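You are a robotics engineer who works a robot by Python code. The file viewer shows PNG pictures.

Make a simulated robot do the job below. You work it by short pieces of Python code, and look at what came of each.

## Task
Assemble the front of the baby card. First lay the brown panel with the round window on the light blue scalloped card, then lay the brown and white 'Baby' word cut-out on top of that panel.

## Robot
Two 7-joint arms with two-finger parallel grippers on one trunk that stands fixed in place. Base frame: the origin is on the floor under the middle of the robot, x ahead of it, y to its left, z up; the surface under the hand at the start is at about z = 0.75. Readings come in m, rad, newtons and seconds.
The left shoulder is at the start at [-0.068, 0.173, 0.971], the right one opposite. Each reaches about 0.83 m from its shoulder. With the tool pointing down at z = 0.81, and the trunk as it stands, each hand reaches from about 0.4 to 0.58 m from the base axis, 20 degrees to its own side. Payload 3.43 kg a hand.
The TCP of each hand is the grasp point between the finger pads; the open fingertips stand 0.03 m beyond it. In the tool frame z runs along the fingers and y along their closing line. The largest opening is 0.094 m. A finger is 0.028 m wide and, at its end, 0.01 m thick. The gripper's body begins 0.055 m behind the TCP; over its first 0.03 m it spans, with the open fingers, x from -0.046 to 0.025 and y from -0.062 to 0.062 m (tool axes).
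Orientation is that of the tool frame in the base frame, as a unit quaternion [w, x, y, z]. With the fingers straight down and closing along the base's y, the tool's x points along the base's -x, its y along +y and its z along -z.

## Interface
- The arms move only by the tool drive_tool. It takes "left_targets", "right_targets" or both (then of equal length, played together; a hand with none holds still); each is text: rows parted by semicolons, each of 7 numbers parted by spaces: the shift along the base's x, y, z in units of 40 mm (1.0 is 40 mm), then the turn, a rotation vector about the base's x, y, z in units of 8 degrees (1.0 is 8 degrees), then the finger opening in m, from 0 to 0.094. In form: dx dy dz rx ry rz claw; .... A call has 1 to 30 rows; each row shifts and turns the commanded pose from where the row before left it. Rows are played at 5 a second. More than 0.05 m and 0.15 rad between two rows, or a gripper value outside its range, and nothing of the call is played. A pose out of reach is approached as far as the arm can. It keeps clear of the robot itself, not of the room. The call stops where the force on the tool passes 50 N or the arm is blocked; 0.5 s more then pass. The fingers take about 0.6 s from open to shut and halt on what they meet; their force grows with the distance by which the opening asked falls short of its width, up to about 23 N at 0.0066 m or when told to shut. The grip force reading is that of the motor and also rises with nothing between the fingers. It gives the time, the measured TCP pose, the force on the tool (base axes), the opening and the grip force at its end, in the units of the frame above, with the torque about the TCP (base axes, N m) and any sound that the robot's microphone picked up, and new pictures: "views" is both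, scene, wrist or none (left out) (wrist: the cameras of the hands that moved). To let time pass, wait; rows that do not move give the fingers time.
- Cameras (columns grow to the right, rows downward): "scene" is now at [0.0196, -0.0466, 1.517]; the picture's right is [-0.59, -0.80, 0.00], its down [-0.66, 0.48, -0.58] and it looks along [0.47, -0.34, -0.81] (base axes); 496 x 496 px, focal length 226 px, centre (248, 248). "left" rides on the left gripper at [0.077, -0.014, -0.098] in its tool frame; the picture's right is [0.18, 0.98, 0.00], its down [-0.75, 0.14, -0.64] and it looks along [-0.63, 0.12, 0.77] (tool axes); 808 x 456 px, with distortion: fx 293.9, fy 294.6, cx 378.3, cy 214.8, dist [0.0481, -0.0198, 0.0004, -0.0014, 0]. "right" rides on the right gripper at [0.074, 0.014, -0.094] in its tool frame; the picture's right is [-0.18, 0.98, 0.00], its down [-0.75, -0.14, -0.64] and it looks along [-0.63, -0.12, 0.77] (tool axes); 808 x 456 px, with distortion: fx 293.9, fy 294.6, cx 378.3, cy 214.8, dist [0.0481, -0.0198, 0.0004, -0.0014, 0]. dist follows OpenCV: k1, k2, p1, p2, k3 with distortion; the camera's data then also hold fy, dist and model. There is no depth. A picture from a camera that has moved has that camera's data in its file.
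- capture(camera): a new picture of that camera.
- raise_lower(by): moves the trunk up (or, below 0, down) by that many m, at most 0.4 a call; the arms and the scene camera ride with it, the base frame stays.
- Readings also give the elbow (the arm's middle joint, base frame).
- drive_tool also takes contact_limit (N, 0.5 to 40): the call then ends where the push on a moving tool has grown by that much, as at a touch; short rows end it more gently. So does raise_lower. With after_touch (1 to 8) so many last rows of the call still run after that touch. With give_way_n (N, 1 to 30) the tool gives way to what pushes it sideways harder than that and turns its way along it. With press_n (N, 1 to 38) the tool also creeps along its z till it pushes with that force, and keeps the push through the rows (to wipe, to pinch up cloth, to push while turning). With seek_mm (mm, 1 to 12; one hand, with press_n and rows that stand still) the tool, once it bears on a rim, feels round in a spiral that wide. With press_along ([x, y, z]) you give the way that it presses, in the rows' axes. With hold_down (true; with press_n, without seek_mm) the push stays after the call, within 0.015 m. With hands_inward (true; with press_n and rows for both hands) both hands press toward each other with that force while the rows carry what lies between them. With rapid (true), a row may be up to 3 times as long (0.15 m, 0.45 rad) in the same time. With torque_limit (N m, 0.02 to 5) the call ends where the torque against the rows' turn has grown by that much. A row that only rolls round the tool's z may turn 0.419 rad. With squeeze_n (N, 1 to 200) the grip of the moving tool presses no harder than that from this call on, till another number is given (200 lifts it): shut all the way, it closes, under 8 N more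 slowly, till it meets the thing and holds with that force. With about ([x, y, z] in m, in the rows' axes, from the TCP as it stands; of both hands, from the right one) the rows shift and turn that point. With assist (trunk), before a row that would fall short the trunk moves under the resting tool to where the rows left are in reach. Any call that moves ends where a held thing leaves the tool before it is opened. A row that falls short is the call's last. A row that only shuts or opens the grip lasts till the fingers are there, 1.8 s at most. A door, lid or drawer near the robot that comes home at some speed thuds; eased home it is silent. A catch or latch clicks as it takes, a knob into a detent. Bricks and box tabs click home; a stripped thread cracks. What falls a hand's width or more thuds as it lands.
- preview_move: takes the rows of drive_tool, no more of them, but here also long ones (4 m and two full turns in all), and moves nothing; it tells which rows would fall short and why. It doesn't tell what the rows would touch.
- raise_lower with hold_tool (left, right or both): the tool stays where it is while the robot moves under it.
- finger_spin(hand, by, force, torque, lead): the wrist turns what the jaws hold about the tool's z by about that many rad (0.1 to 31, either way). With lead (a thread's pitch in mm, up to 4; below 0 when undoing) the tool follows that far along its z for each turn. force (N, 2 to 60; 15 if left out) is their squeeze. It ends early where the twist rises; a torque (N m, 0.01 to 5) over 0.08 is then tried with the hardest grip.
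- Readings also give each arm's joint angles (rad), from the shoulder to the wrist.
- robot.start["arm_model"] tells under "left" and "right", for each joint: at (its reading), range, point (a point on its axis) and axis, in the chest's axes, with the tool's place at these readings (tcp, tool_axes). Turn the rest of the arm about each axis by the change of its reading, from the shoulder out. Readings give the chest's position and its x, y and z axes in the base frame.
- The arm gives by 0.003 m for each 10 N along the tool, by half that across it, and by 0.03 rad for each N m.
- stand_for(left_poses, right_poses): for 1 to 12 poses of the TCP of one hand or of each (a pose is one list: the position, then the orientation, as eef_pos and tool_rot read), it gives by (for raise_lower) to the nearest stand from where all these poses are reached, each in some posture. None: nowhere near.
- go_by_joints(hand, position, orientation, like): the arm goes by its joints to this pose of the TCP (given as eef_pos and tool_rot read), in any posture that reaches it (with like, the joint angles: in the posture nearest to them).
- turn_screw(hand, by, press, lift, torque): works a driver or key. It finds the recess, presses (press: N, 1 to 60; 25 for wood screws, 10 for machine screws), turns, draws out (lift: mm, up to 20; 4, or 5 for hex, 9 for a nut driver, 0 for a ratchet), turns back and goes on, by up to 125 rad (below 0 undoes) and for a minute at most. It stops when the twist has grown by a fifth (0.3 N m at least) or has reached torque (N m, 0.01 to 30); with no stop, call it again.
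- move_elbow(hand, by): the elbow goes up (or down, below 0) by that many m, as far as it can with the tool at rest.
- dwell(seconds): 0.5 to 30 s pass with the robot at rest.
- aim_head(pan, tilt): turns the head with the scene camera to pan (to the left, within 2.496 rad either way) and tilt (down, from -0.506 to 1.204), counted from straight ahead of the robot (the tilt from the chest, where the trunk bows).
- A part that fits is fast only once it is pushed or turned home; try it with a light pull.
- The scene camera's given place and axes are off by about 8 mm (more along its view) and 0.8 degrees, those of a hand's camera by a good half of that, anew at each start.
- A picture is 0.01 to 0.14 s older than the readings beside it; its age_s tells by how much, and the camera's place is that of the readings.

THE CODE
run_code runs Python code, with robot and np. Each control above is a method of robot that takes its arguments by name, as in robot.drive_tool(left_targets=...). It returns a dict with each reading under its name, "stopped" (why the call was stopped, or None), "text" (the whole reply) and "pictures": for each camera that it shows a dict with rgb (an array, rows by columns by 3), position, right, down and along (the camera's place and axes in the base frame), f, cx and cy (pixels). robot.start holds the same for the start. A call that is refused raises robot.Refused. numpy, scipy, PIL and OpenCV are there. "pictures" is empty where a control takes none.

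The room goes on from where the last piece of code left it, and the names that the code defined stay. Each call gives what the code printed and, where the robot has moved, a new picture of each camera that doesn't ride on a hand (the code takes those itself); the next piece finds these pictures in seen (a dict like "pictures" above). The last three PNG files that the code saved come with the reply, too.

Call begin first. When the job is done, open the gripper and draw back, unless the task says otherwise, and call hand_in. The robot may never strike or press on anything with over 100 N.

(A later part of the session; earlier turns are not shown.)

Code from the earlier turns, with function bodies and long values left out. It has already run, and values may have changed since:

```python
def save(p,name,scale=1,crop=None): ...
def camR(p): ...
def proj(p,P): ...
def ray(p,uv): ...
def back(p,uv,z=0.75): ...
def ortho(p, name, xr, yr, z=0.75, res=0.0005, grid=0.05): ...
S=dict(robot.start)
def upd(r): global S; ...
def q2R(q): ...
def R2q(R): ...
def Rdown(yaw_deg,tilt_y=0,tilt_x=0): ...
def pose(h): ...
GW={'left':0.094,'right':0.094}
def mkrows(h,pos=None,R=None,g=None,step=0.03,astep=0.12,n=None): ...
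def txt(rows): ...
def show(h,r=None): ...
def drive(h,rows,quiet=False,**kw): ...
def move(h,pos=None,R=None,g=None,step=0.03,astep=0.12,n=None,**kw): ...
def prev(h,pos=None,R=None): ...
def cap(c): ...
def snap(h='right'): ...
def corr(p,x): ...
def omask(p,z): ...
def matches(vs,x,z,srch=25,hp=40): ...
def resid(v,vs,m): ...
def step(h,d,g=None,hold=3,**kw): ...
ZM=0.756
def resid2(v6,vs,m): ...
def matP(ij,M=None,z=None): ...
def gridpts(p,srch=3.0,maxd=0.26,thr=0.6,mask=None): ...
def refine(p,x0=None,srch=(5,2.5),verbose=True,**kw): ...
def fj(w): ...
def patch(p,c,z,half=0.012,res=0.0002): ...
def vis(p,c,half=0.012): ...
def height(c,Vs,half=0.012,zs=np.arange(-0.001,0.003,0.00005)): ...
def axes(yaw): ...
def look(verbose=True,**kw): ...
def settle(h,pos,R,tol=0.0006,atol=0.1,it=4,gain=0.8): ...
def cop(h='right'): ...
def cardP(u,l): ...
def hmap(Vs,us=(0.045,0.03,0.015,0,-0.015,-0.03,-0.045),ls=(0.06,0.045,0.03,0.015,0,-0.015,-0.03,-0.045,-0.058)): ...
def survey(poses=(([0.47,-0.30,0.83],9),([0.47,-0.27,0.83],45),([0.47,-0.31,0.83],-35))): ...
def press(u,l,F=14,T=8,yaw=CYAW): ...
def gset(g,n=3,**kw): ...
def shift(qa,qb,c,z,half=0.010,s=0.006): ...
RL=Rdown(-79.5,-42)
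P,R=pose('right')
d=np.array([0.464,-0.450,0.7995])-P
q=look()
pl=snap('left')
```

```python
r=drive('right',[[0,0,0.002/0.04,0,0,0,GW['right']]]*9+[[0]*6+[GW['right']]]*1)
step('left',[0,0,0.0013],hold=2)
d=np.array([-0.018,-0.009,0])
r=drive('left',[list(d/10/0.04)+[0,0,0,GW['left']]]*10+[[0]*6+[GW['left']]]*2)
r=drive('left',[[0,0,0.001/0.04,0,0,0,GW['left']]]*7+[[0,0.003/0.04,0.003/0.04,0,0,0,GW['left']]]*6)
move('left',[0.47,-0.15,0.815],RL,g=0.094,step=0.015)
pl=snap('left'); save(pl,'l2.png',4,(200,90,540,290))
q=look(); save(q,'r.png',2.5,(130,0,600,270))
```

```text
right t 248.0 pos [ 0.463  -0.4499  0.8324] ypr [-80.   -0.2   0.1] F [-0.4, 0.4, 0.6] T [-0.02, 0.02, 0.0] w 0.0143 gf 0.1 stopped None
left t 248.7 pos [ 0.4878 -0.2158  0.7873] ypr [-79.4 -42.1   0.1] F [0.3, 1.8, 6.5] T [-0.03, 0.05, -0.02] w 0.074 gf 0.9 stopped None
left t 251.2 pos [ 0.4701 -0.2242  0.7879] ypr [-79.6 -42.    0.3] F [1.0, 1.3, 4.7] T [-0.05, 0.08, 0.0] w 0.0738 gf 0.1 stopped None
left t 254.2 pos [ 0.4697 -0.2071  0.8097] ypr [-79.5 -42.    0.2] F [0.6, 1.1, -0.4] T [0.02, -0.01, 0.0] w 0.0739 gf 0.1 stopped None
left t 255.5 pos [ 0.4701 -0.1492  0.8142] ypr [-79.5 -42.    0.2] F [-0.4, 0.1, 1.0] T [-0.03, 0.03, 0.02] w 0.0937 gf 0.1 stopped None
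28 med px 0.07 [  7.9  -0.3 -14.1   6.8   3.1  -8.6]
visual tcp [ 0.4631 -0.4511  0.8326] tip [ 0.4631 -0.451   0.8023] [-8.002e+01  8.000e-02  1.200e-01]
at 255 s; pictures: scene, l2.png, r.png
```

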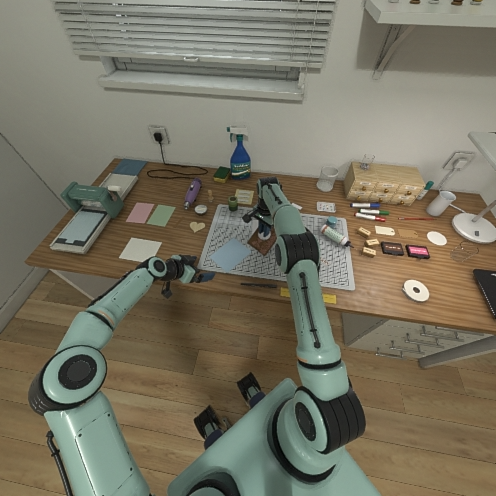

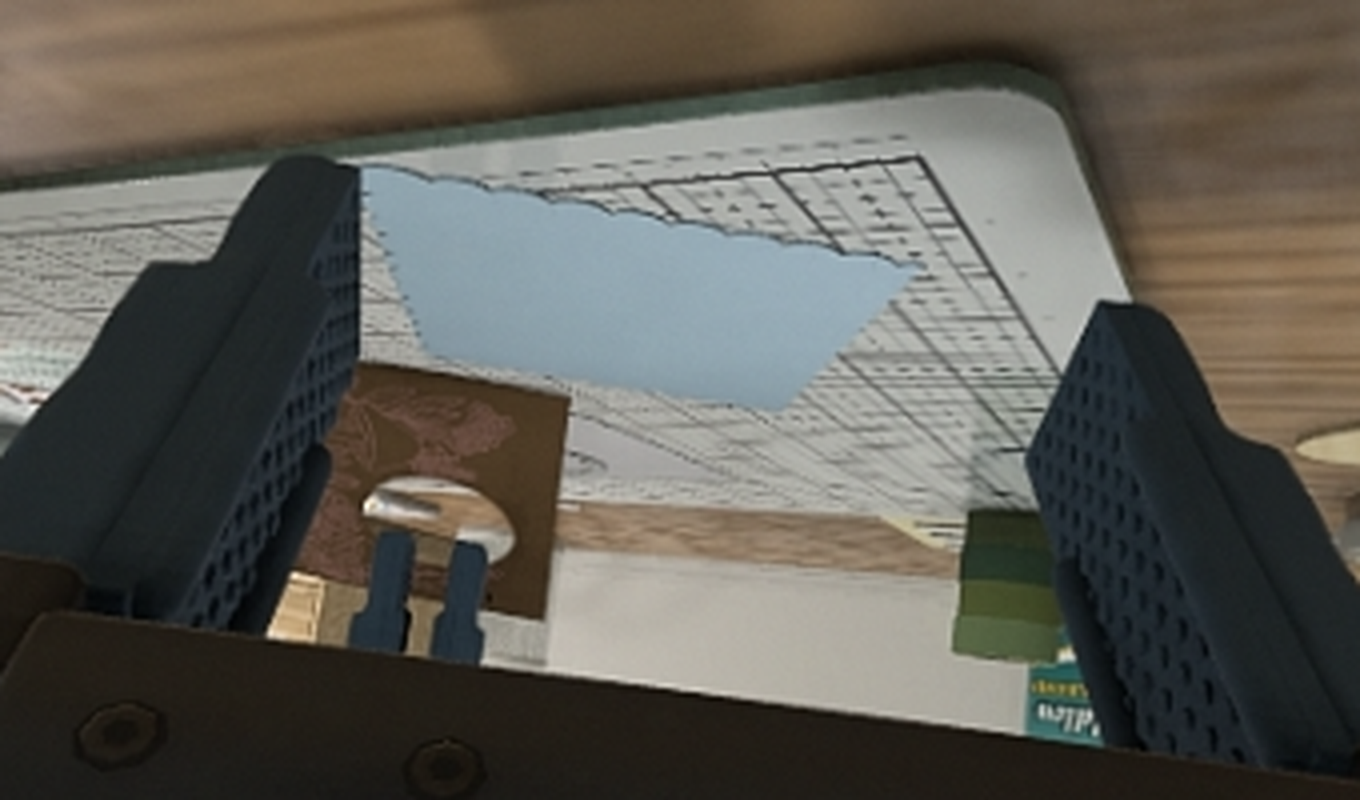

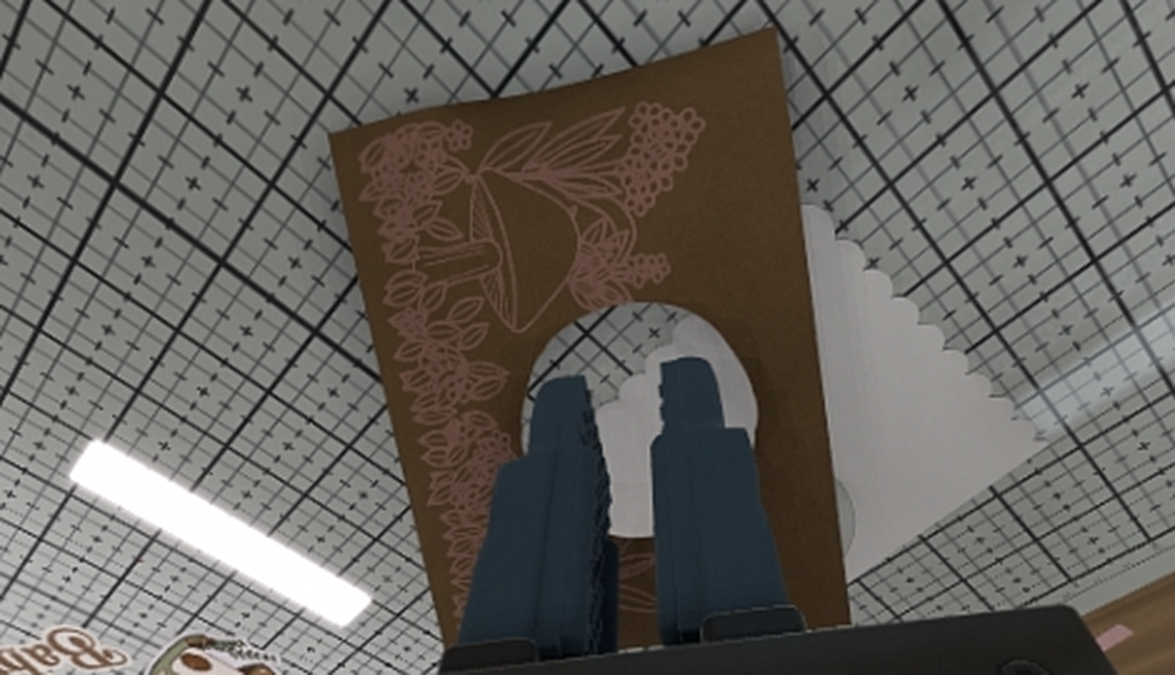

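```python
def edgeh(q,uv,L=0.0985):
    for dz in np.arange(-0.005,0.06,0.0005):
        A=back(q,uv,ZM+dz)
        if np.linalg.norm(A[0]-A[1])<=L: return round(dz*1000,1),np.round(A,4)
print(edgeh(q,[(261.3,52.9),(440.1,10.9)]))
r=drive('right',[[0,0.0007/0.04,0.002/0.04,0,0,0,GW['right']]]*8+[[0]*6+[GW['right']]]*3)
q=look(); save(q,'r.png',2.5,(130,0,600,270))
pl=snap('left'); save(pl,'l2.png',4,(200,90,540,290))
```

```text
(np.float64(1.0), array([[ 0.3952, -0.4033,  0.757 ],
       [ 0.4918, -0.384 ,  0.757 ]]))
right t 257.7 pos [ 0.4635 -0.4439  0.8489] ypr [-80.   -0.1  -0.2] F [0.4, -1.5, -0.3] T [-0.03, 0.01, -0.01] w 0.0143 gf 0.0 stopped None
21 med px 0.05 [  9.1  -0.7 -14.1   7.8   2.2  -9.8]
visual tcp [ 0.4628 -0.4441  0.8488] tip [ 0.4627 -0.4441  0.8185] [-7.996e+01  4.000e-02 -1.000e-01]
at 258 s; pictures: scene, r.png, l2.png
```

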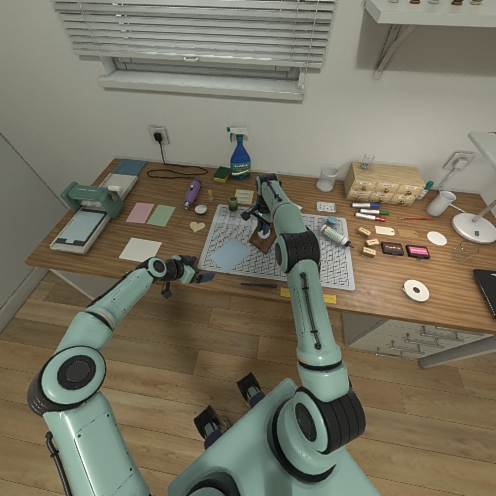

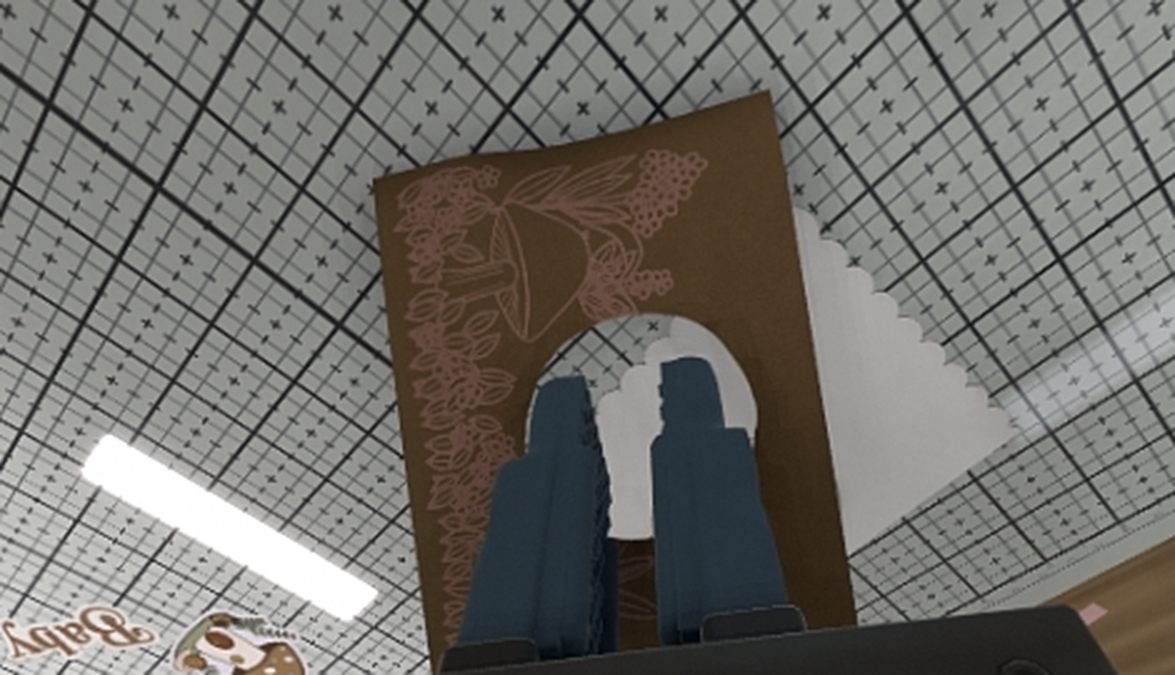

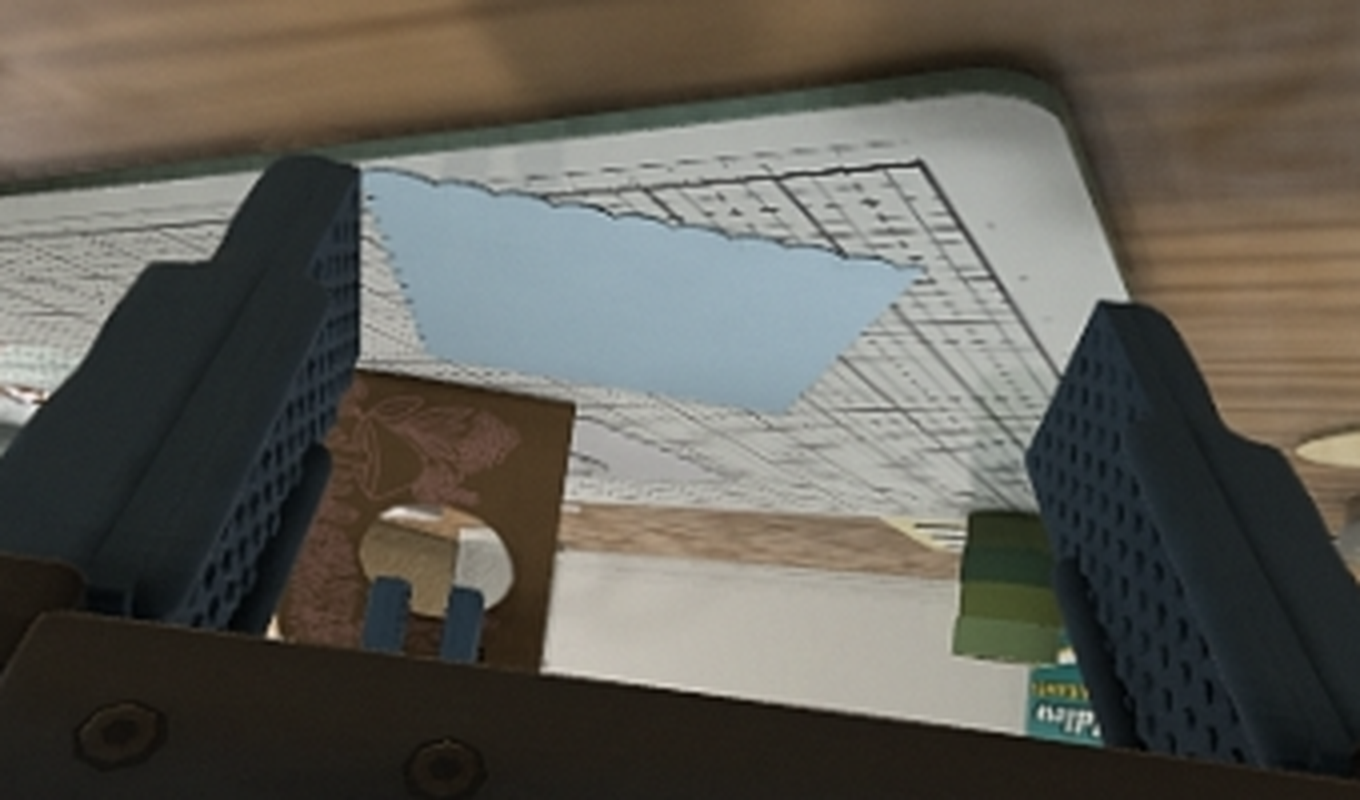

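```python
h,A=edgeh(q,[(278.9,70.9),(437.3,36.1)]); print(h,A)
M=A.mean(0); piv=q['vp']+q['vR'].apply([-0.013,0,0.028]); print(M,piv,np.linalg.norm(M-piv))
d=np.array([0.003,-0.018,-0.024])
r=drive('right',[list(d/10/0.04)+[0,0,0,GW['right']]]*10+[[0]*6+[GW['right']]]*1)
P,R=pose('right'); d=np.array([0.376,-0.452,0.815])-P
r=drive('right',[list(d/20/0.04)+[0,0,0,GW['right']]]*20+[[0]*6+[GW['right']]]*2)
q=look(); save(q,'r.png',1.5)
```

```text
1.0 [[ 0.3976 -0.4112  0.757 ]
 [ 0.4941 -0.3924  0.757 ]]
[ 0.44585 -0.4018   0.757  ] [ 0.46500215 -0.45687186  0.8208108 ] 0.08643802857091398
right t 260.1 pos [ 0.4664 -0.4612  0.8244] ypr [-80.   -0.1  -0.2] F [0.0, -0.7, -0.8] T [0.02, -0.03, -0.01] w 0.0143 gf 0.0 stopped None
right t 264.6 pos [ 0.3759 -0.4523  0.8151] ypr [-80.   -0.2  -0. ] F [0.9, 0.2, 0.1] T [0.01, 0.0, -0.02] w 0.0143 gf 0.1 stopped None
18 med px 0.04 [  9.   -0.5 -14.7   5.1   4.1  -9.3]
visual tcp [ 0.3755 -0.4523  0.8155] tip [ 0.3756 -0.4522  0.7852] [-79.99   0.13   0.21]
at 265 s; pictures: scene, r.png
```

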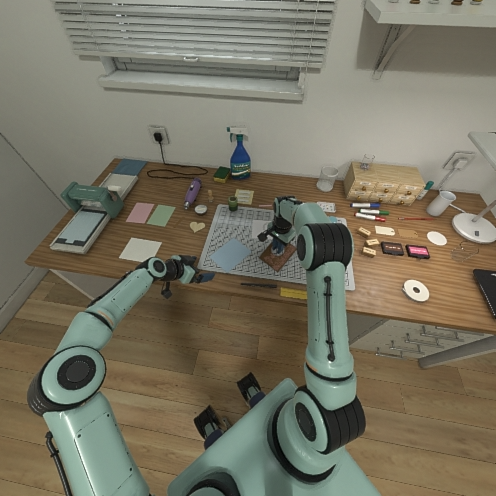

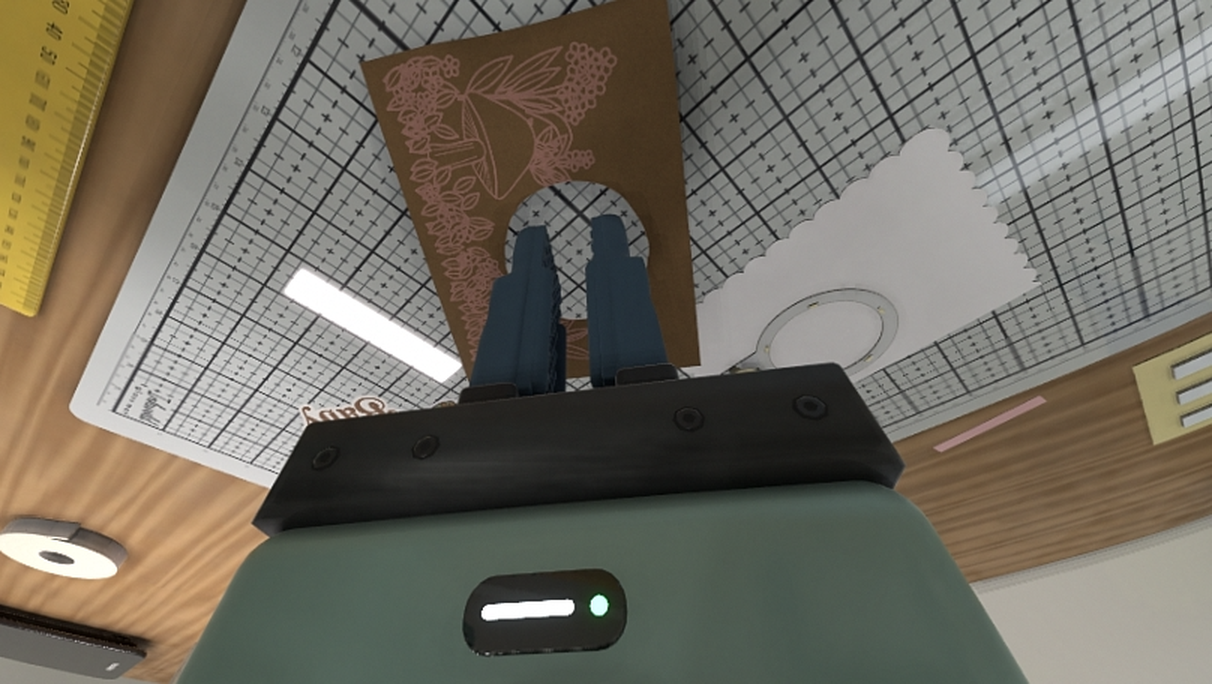

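```python
P,R=pose('right'); d=np.array([0.376,-0.454,0.7872])-P
r=drive('right',[list(d/14/0.04)+[0,0,0,GW['right']]]*14+[[0]*6+[GW['right']]]*2,contact_limit=4)
gset(0.002,4)
r=drive('right',[[0,0,0.002/0.04,0,0,0,GW['right']]]*6+[[0,0,0.008/0.04,0,0,0,GW['right']]]*3)
W=survey((([0.36,-0.44,0.825],10),([0.365,-0.42,0.825],-80),([0.36,-0.45,0.825],-35)))
ortho(W[0],'o.png',(0.28,0.45),(-0.54,-0.35),z=ZM+0.001,res=0.0002,grid=0.02)
save(W[1],'b.png',2.5,(130,0,600,270))
```

```text
right t 268.0 pos [ 0.3767 -0.4532  0.7875] ypr [-80.   -0.1  -0.2] F [-0.8, 0.1, 0.1] T [0.02, -0.02, 0.04] w 0.0143 gf 0.1 stopped None
right t 269.6 pos [ 0.3766 -0.4532  0.7874] ypr [-80.   -0.1  -0.2] F [0.5, -0.2, -0.1] T [0.01, 0.02, 0.01] w 0.0086 gf 0.0 stopped None
right t 271.9 pos [ 0.3764 -0.4542  0.823 ] ypr [-80.   -0.2  -0. ] F [0.2, 0.0, -0.3] T [-0.03, 0.02, 0.02] w 0.0024 gf 0.0 stopped None
at 282 s; pictures: scene, o.png, b.png
```

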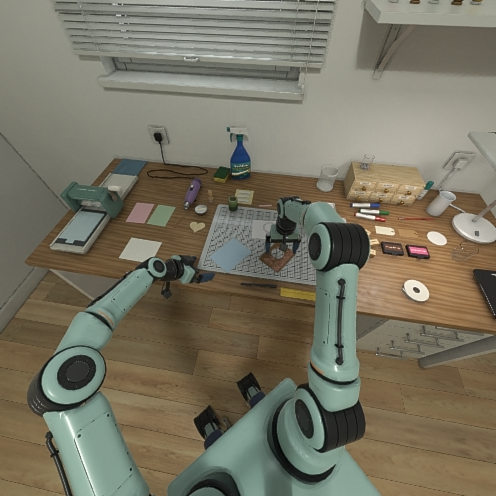

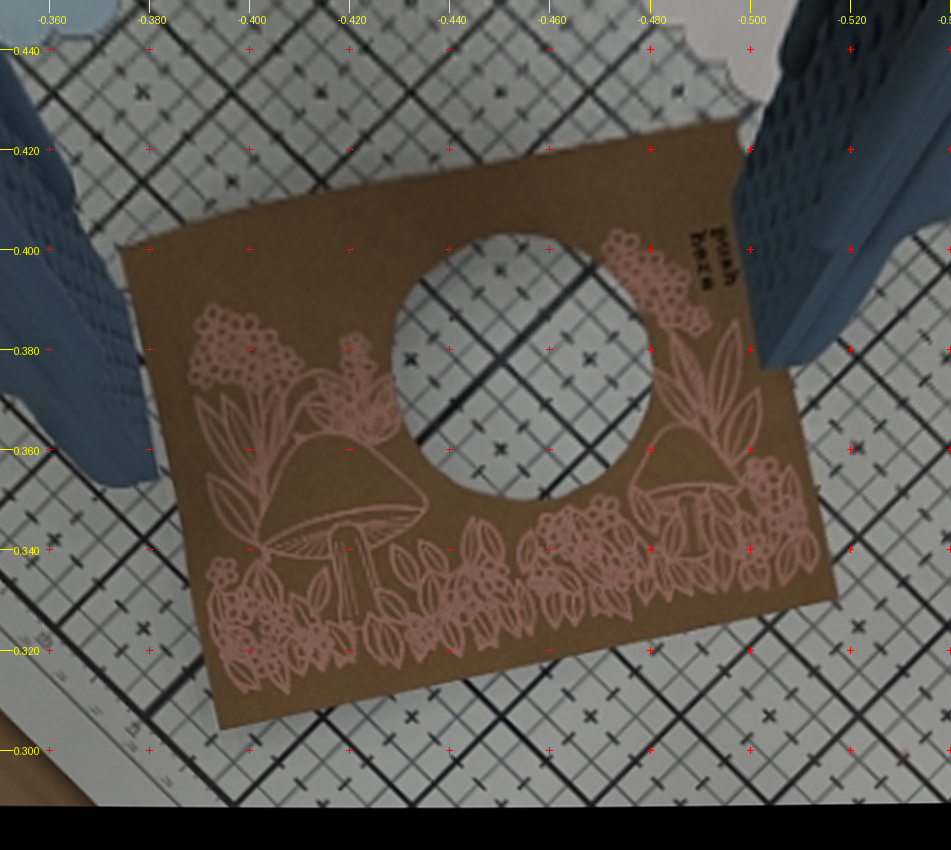

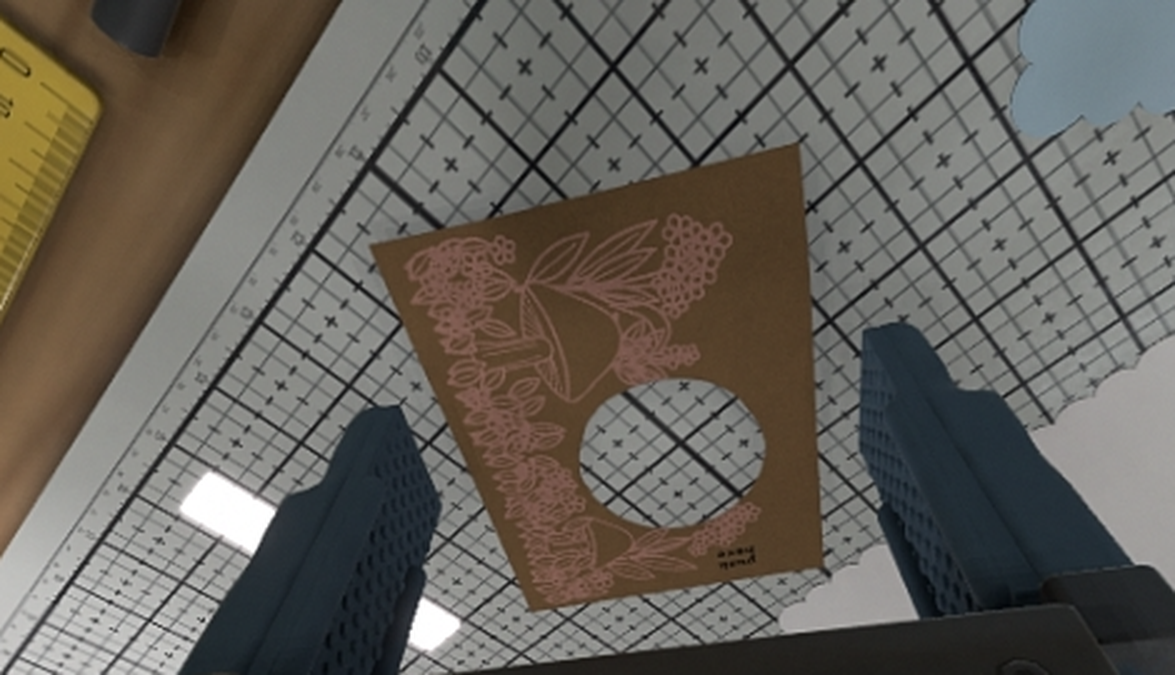

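```python
def pxy(px,xr1,yr1,res): return np.array([xr1-px[1]*res,yr1-px[0]*res])
C4=np.array([pxy(p,0.45,-0.35,0.0002) for p in [(119,247),(736,119),(838,598),(220,730)]])
PC=np.r_[C4.mean(0),ZM]; e=(C4[0]-C4[3]+C4[1]-C4[2])/2; PY=np.degrees(np.arctan2(e[1],e[0])); print(PC,PY,np.linalg.norm(e),np.linalg.norm(C4[0]-C4[1]))
def hmap2(Vs,C,yaw,us=(0.042,0.028,0.014,0,-0.014,-0.028,-0.042),ls=(0.057,0.045,0.03,0.015,0,-0.015,-0.03,-0.045,-0.056),h=0.006):
    uu,ll=axes(yaw); zs=np.arange(0,0.009,0.0002)
    print('      '+' '.join(f'{l*1000:9.0f}' for l in ls))
    for u in us:
        row=[]
        for l in ls:
            c=C+uu*u+ll*l
            if sum(vis(p,c,h) for p in Vs)<2: row.append('     -   '); continue
            n,hh,s=height(c,Vs,h,zs); row.append(f'{hh:4.1f}({s:.1f})' if s>0.5 else '     .   ')
        print(f'{u*1000:5.0f} '+' '.join(row))
hmap2(W,PC,PY)
```

```text
[ 0.3653  -0.44565  0.756  ] 11.915670191404446 0.09831851300746976 0.12602745732577486
             57        45        30        15         0       -15       -30       -45       -56
   42  1.0(1.0)      .         .     3.8(0.6)  3.0(0.6)      .     1.8(0.6)      .     1.2(0.9)
   28  1.6(0.8)  4.0(0.8)  4.8(0.9)  3.2(0.7)  0.2(0.9)  0.0(1.0)  0.0(1.0)  1.0(0.9)  0.6(0.9)
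   14  1.2(0.9)  4.6(0.8)  4.8(0.9)  0.8(0.7)  0.0(1.0)  0.0(1.0)  0.0(1.0)  1.0(0.9)  0.6(0.9)
    0  0.2(0.9)  5.2(0.9)  4.6(0.9)  0.0(0.9)  0.0(1.0)  0.0(1.0)  0.2(1.0)  0.8(0.9)  1.0(0.8)
  -14  3.4(0.8)  4.8(1.0)  3.8(0.9)  3.0(0.9)  0.4(0.9)  0.2(0.9)  1.0(1.0)  0.8(0.9)  0.6(0.9)
  -28  4.0(0.6)  4.0(0.9)  3.4(0.9)  2.6(0.9)  2.0(0.9)  1.4(0.9)  1.2(0.9)  0.8(0.9)  0.6(0.8)
  -42  3.4(0.9)  3.4(1.0)  3.0(0.9)  2.4(0.9)  1.8(0.9)  1.4(0.9)  1.0(0.9)  0.8(0.8)  0.6(0.8)
at 282 s; pictures: none, as the robot has not moved
```

```python
pu,pl_=axes(PY)
def press2(u,l,g,F=14,T=1.5):
    c=PC+pu*u+pl_*l; R=Rdown(PY-90)
    move('right',[c[0],c[1],0.808],R,g=g,quiet=True)
    step('right',[0,0,0],hold=2,quiet=True)
    settle('right',[c[0],c[1],0.798],R,it=2,gain=0.6)
    r=drive('right',[[0,0,-0.0015/0.04,0,0,0,g]]*13,contact_limit=8)
    for i in range(7):
        if S['right_contact_force'][2]>F-1.5: break
        step('right',[0,0,-0.0012],hold=2,quiet=True)
    r=upd(robot.dwell(seconds=T)); show('right')
    q=snap()
    r=drive('right',[[0,0,0.0015/0.04,0,0,0,g]]*8+[[0,0,0.004/0.04,0,0,0,g]]*3)
    return q
q=press2(0.004,0.046,0.018); save(q,'a.png',2.5,(130,0,600,270))
q=press2(0.004,0.046,0.056)
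W=survey((([0.36,-0.44,0.825],10),([0.365,-0.42,0.825],-80),([0.36,-0.45,0.825],-35)))
ortho(W[0],'o.png',(0.28,0.45),(-0.54,-0.35),z=ZM+0.001,res=0.0002,grid=0.02)
hmap2(W,PC,PY)
```

```text
right t 286.2 pos [ 0.3588 -0.4014  0.7985] ypr [-78.2   0.1  -0.1] F [0.9, 0.0, -0.3] T [-0.02, 0.0, -0.01] w 0.0182 gf 0.1 stopped None
right t 289.2 pos [ 0.3591 -0.401   0.7864] ypr [-78.2  -0.1  -0.1] F [0.5, 0.0, 1.5] T [0.02, -0.03, -0.01] w 0.0182 gf 0.1 stopped stopped in row 13 (right hand): the force on the tool changed by as much as was asked; the commanded pose now lies on the row's line, as far along as the tool got
right t 294.9 pos [ 0.3597 -0.4003  0.786 ] ypr [-78.2  -0.1  -0.1] F [-2.9, 0.3, 15.3] T [0.01, 0.1, -0.03] w 0.0182 gf 0.0 stopped None
right t 297.6 pos [ 0.3603 -0.4011  0.8028] ypr [-78.2   0.    0. ] F [-0.7, 0.4, 0.0] T [0.02, 0.0, 0.03] w 0.0182 gf 0.1 stopped None
right t 300.5 pos [ 0.3591 -0.3994  0.7982] ypr [-78.2  -0.1   0.1] F [0.3, 0.7, 0.4] T [0.04, 0.02, -0.01] w 0.0559 gf 0.1 stopped None
right t 303.4 pos [ 0.3603 -0.3998  0.7864] ypr [-78.2  -0.1   0.1] F [1.0, -0.8, 2.2] T [-0.04, -0.02, -0.02] w 0.0559 gf 0.0 stopped stopped in row 12 (right hand): the force on the tool changed by as much as was asked; the commanded pose now lies on the row's line, as far along as the tool got
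right t 308.4 pos [ 0.3605 -0.3999  0.786 ] ypr [-78.2  -0.2  -0. ] F [-1.3, 0.3, 13.1] T [-0.02, 0.1, -0.02] w 0.0559 gf 0.1 stopped None
right t 311.0 pos [ 0.3599 -0.4001  0.805 ] ypr [-78.2  -0.1  -0.1] F [0.0, 0.6, 0.7] T [0.0, 0.0, 0.0] w 0.0559 gf 0.2 stopped None
             57        45        30        15         0       -15       -30       -45       -56
   42  0.0(0.9)      .         .     3.6(0.5)      .         .     1.4(0.6)      .     0.4(0.9)
   28  2.4(0.8)  3.8(0.8)  4.4(0.8)  3.0(0.7)  0.2(0.9)  0.0(1.0)  0.0(1.0)  0.8(0.9)  0.6(0.9)
   14  1.8(0.9)  4.6(0.8)  4.4(0.9)  0.8(0.7)  0.0(1.0)  0.0(1.0)  0.0(1.0)  0.8(0.9)  0.8(0.9)
    0  0.4(0.7)  5.0(0.9)  4.4(0.9)  0.0(0.9)  0.0(1.0)  0.0(1.0)  0.0(1.0)  0.8(0.9)  1.0(0.9)
  -14  3.6(0.8)  4.6(1.0)  3.8(0.9)  2.8(0.9)  0.4(0.9)  0.2(0.9)  1.0(1.0)  0.8(0.9)  0.6(0.9)
  -28  4.0(0.8)  3.8(0.9)  3.4(0.9)  2.4(0.9)  1.8(0.9)  1.4(0.9)  1.0(0.9)  0.8(0.9)  0.8(0.8)
  -42  3.4(1.0)  3.4(1.0)  3.0(1.0)  2.2(0.9)  1.8(0.9)  1.4(0.9)  1.0(0.9)  0.8(0.8)  0.4(0.8)
at 321 s; pictures: scene, a.png, o.png
```

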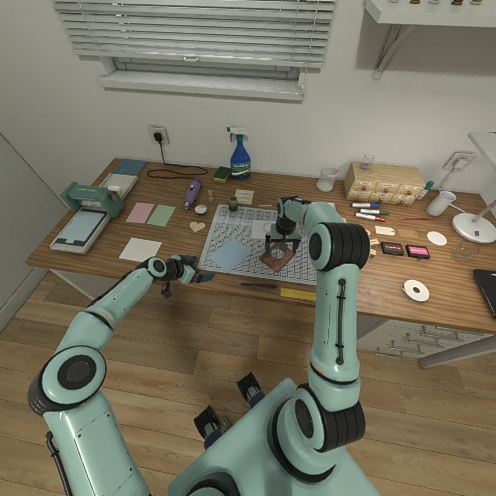

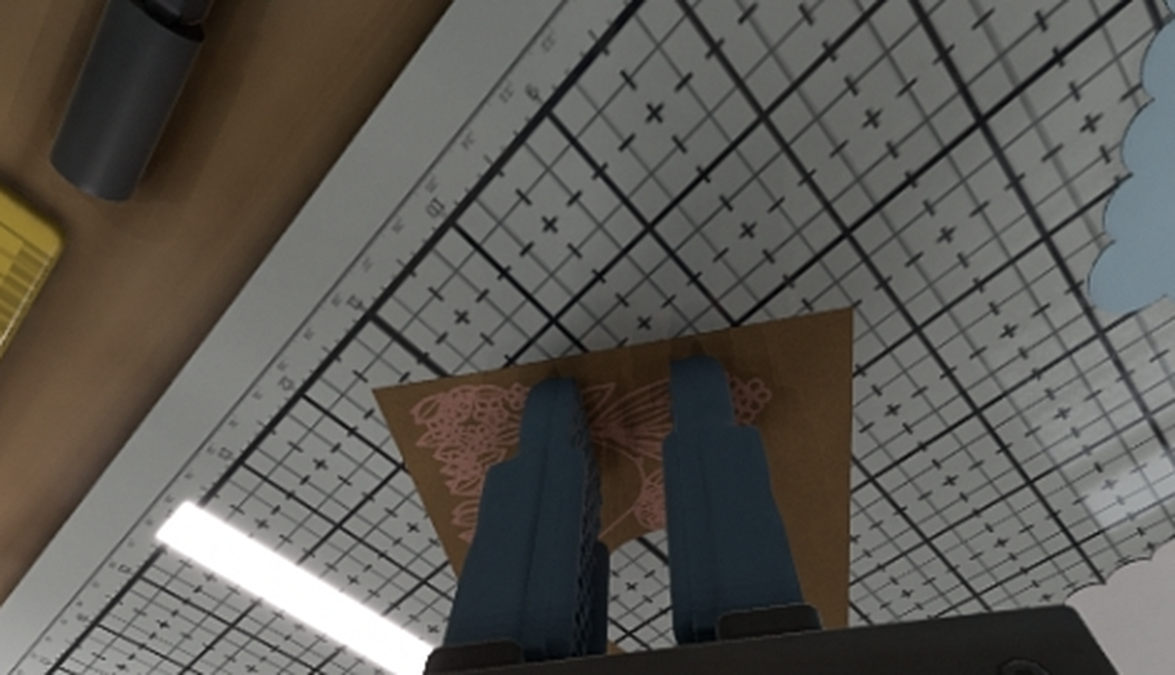

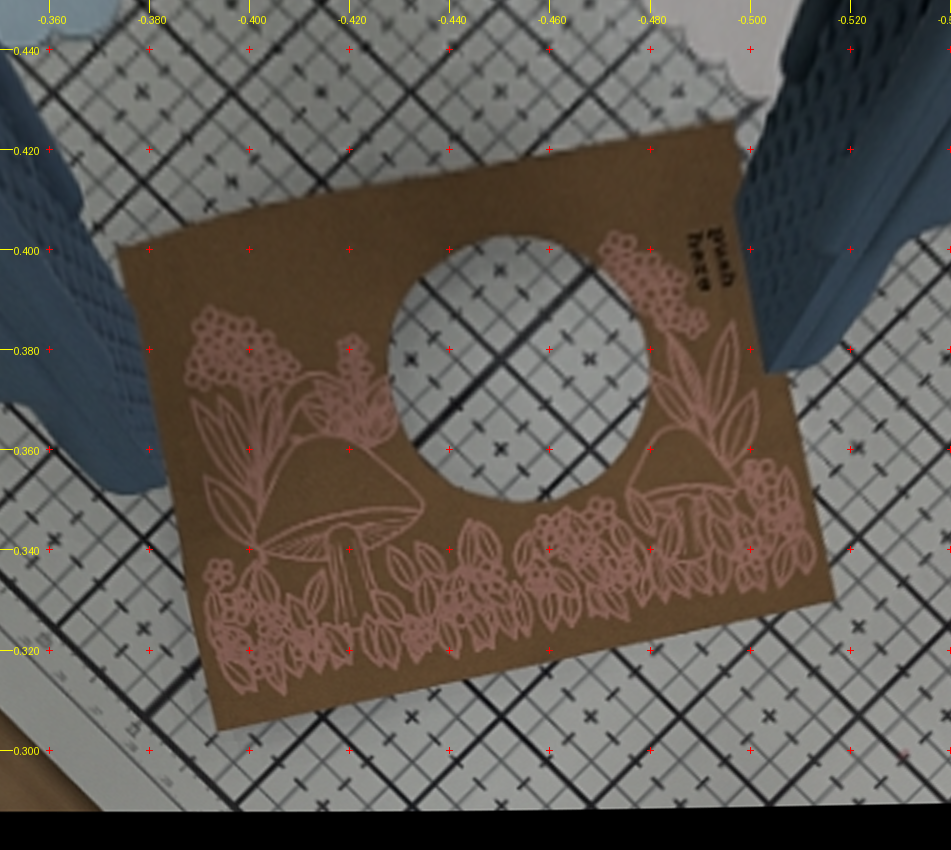

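```python
prev('right',[0.10,-0.64,0.86],Rdown(-45))
move('right',[0.22,-0.55,0.87],Rdown(-45))
move('right',[0.12,-0.63,0.87],Rdown(-45)); step('right',[0,0,0],hold=1,quiet=True)
q=look(maxd=0.3); save(q,'a.png',1.5)
ortho(q,'o.png',(-0.05,0.27),(-0.82,-0.50),z=ZM,res=0.0003,grid=0.02)
prev('right',[0.085,-0.665,0.80],Rdown(-135))
```

```text
every row is in reach
right t 322.6 pos [ 0.2196 -0.5516  0.8697] ypr [-44.9  -0.3   0.2] F [-0.4, -0.1, 0.0] T [0.02, 0.02, -0.02] w 0.0942 gf 0.0 stopped None
right t 324.1 pos [ 0.1206 -0.6292  0.8688] ypr [-44.8   0.2   0.2] F [-0.2, -0.4, -0.7] T [-0.03, 0.01, -0.02] w 0.0942 gf 0.1 stopped None
22 med px 0.05 [  7.9   0.1 -14.7   7.3   0.8  -9.8]
visual tcp [ 0.1214 -0.63    0.8695] tip [ 0.1214 -0.6298  0.8392] [-44.75   0.41   0.22]
every row is in reach
at 325 s; pictures: scene, a.png, o.png
```

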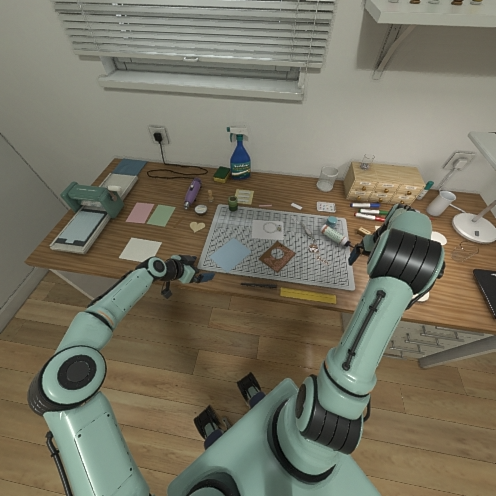

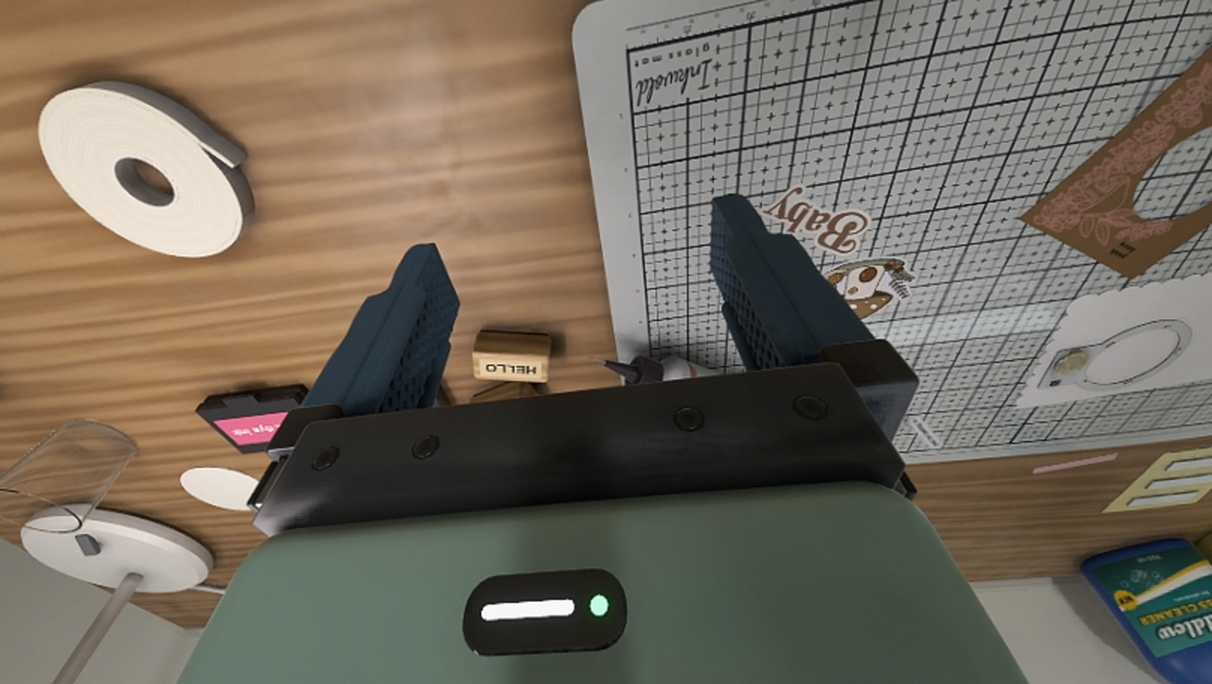

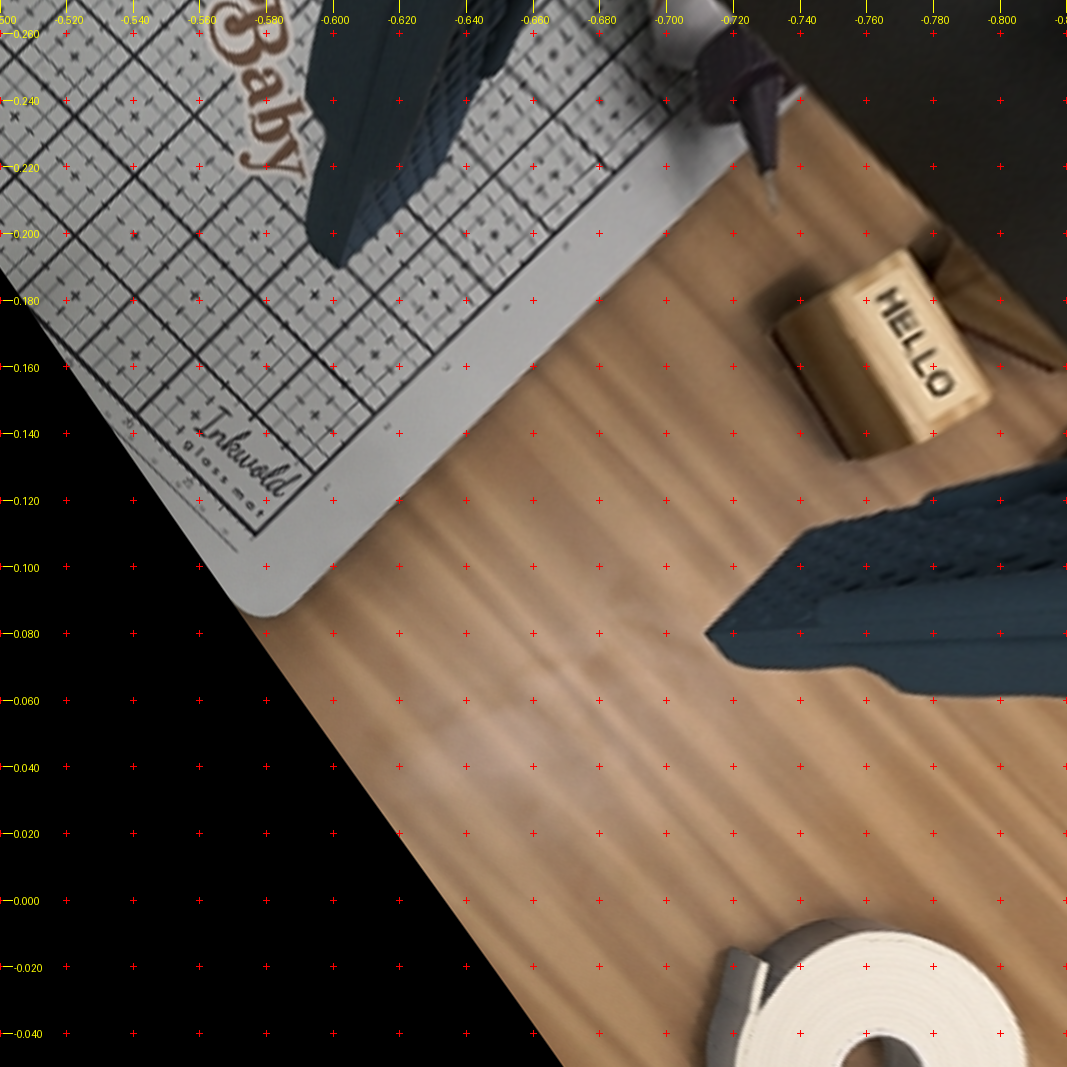

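```python
EDGE0=np.array([0.0915,-0.591,ZM]); EY=-45.25
WIN=np.array([0.3757,-0.4538]); YW=PY-90
move('right',[0.25,-0.54,0.86],Rdown(-60),g=0.002)
move('right',[WIN[0]+0.0008,WIN[1]+0.0008,0.81],Rdown(YW),g=0.002)
settle('right',[WIN[0]+0.0008,WIN[1]+0.0008,0.794],Rdown(YW),it=3,gain=0.6)
q=look()
d=np.r_[WIN+0.0008-q['vp'][:2],0.7895-q['vp'][2]]
r=drive('right',[list(d/3/0.04)+[0,0,0,GW['right']]]*3+[[0]*6+[GW['right']]]*2)
r=drive('right',[[0,0,-0.0008/0.04,0,0,0,GW['right']]]*10,contact_limit=2.5)
q=look(); qh=q
save(q,'a.png',2.5,(130,0,600,270))
ortho(q,'o.png',(0.28,0.45),(-0.54,-0.35),z=ZM+0.002,res=0.0002,grid=0.02)
```

```text
right t 326.3 pos [ 0.2494 -0.5395  0.8602] ypr [-60.2  -0.3  -0.3] F [-0.1, 0.0, -0.4] T [0.0, -0.02, -0.03] w 0.0027 gf 0.1 stopped None
right t 328.0 pos [ 0.3778 -0.452   0.81  ] ypr [-78.    0.3   0. ] F [-1.6, -1.3, 0.2] T [-0.02, 0.01, -0.01] w 0.0027 gf 0.0 stopped None
right t 330.3 pos [ 0.3777 -0.4552  0.7955] ypr [-78.1   0.1  -0.1] F [-0.2, 0.4, 0.6] T [0.0, -0.02, -0.03] w 0.0027 gf 0.0 stopped None
24 med px 0.05 [  8.2  -0.3 -13.5   8.2   3.2  -9.5]
visual tcp [ 0.3774 -0.4561  0.7948] tip [ 0.3774 -0.4559  0.7645] [-7.81e+01  3.30e-01 -2.00e-02]
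right t 331.4 pos [ 0.3757 -0.4513  0.7908] ypr [-78.1   0.1  -0.1] F [0.1, 0.6, -0.3] T [0.0, -0.02, 0.0] w 0.0027 gf 0.1 stopped None
right t 333.6 pos [ 0.3763 -0.4517  0.7855] ypr [-78.1   0.    0. ] F [0.0, 0.2, 0.6] T [-0.03, 0.04, 0.01] w 0.0027 gf 0.4 stopped stopped in row 8 (right hand): the force on the tool changed by as much as was asked; the commanded pose now lies on the row's line, as far along as the tool got
21 med px 0.06 [  8.   -0.8 -14.    6.9   3.1  -8. ]
visual tcp [ 0.3756 -0.4529  0.7853] tip [ 0.3756 -0.4527  0.755 ] [-78.18   0.24   0.12]
at 334 s; pictures: scene, a.png, o.png
```

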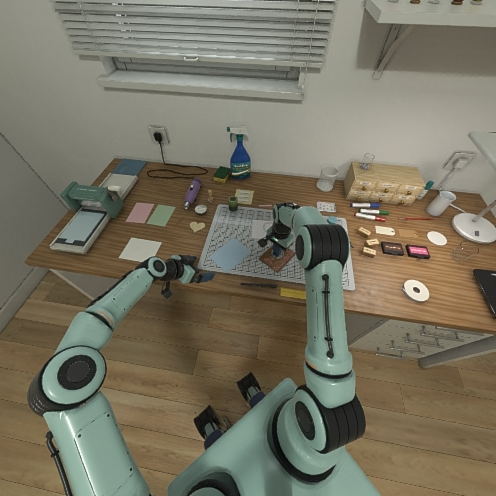

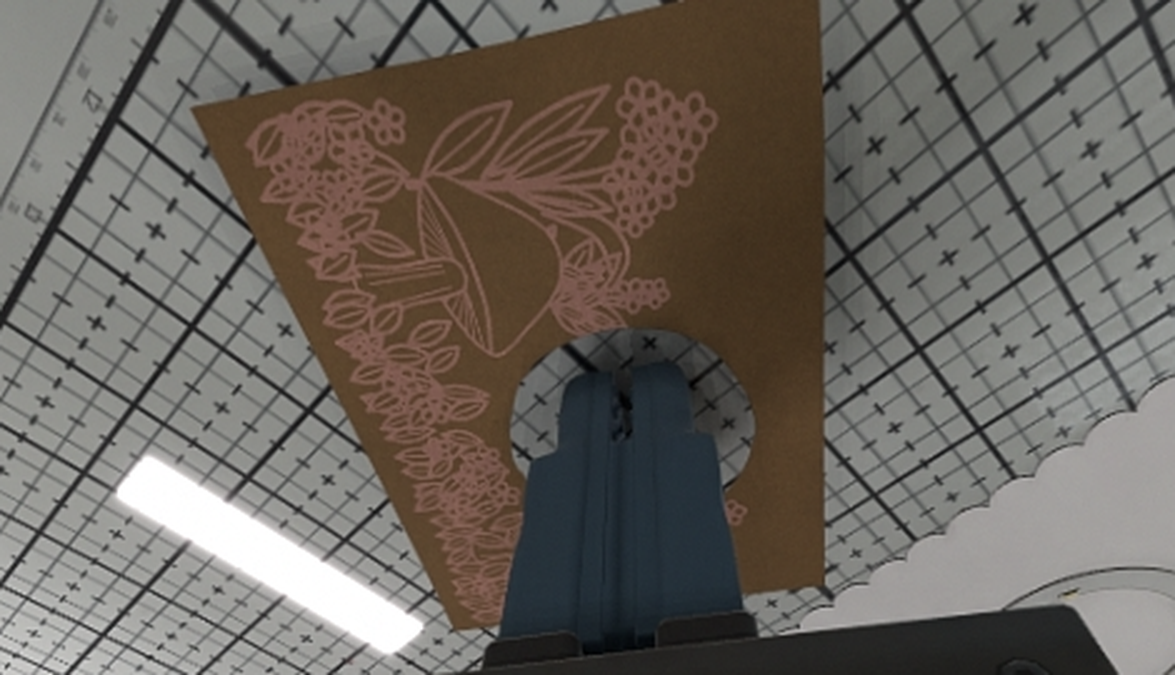

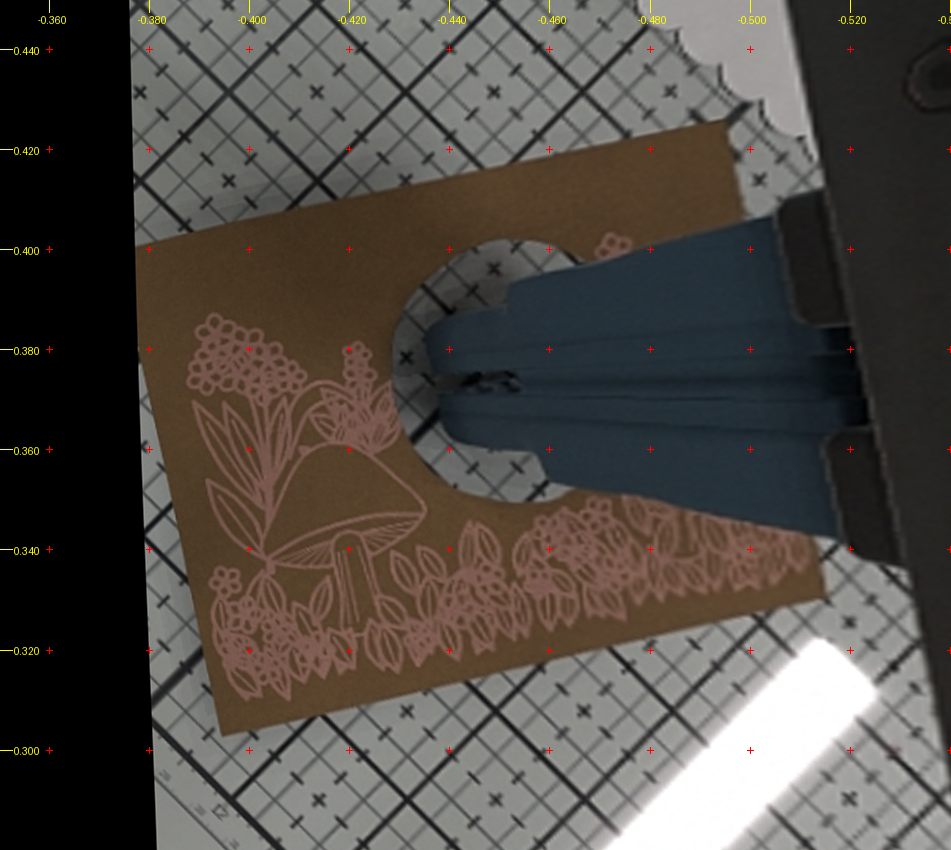

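```python
for g in (0.008,0.0118,0.0152):
    gset(g,4)
q=look(False); qi=q
r=drive('right',[[0,0,0.0015/0.04,0,0,0,GW['right']]]*6+[[0,0,0.002/0.04,0,0,0,GW['right']]]*7+[[0]*6+[GW['right']]]*3)
q=look()
save(qi,'a.png',2.5,(130,0,600,270)); save(q,'b.png',2.5,(130,0,600,270))
pl=snap('left'); save(pl,'l2.png',4,(130,90,470,290))
```

```text
right t 334.5 pos [ 0.3763 -0.4516  0.7855] ypr [-78.1   0.    0. ] F [-0.2, -0.6, 0.5] T [-0.03, -0.01, 0.01] w 0.0075 gf 0.1 stopped None
right t 335.7 pos [ 0.3763 -0.4516  0.7855] ypr [-78.1   0.    0. ] F [-0.2, 0.2, -0.1] T [0.0, 0.03, 0.0] w 0.0111 gf 0.0 stopped None
right t 336.7 pos [ 0.3762 -0.4516  0.7855] ypr [-78.1   0.    0. ] F [0.1, -0.1, -0.7] T [0.0, -0.03, 0.05] w 0.0138 gf 0.0 stopped None
right t 340.0 pos [ 0.3775 -0.4513  0.8081] ypr [-78.1   0.    0. ] F [0.1, -0.9, -0.5] T [-0.01, 0.0, 0.0] w 0.0138 gf 0.0 stopped None
19 med px 0.06 [  8.3   0.5 -14.3   8.4   1.9 -10.7]
visual tcp [ 0.3781 -0.452   0.8083] tip [ 0.3781 -0.4519  0.778 ] [-7.803e+01  1.700e-01  4.000e-02]
at 340 s; pictures: scene, a.png, b.png, l2.png
```

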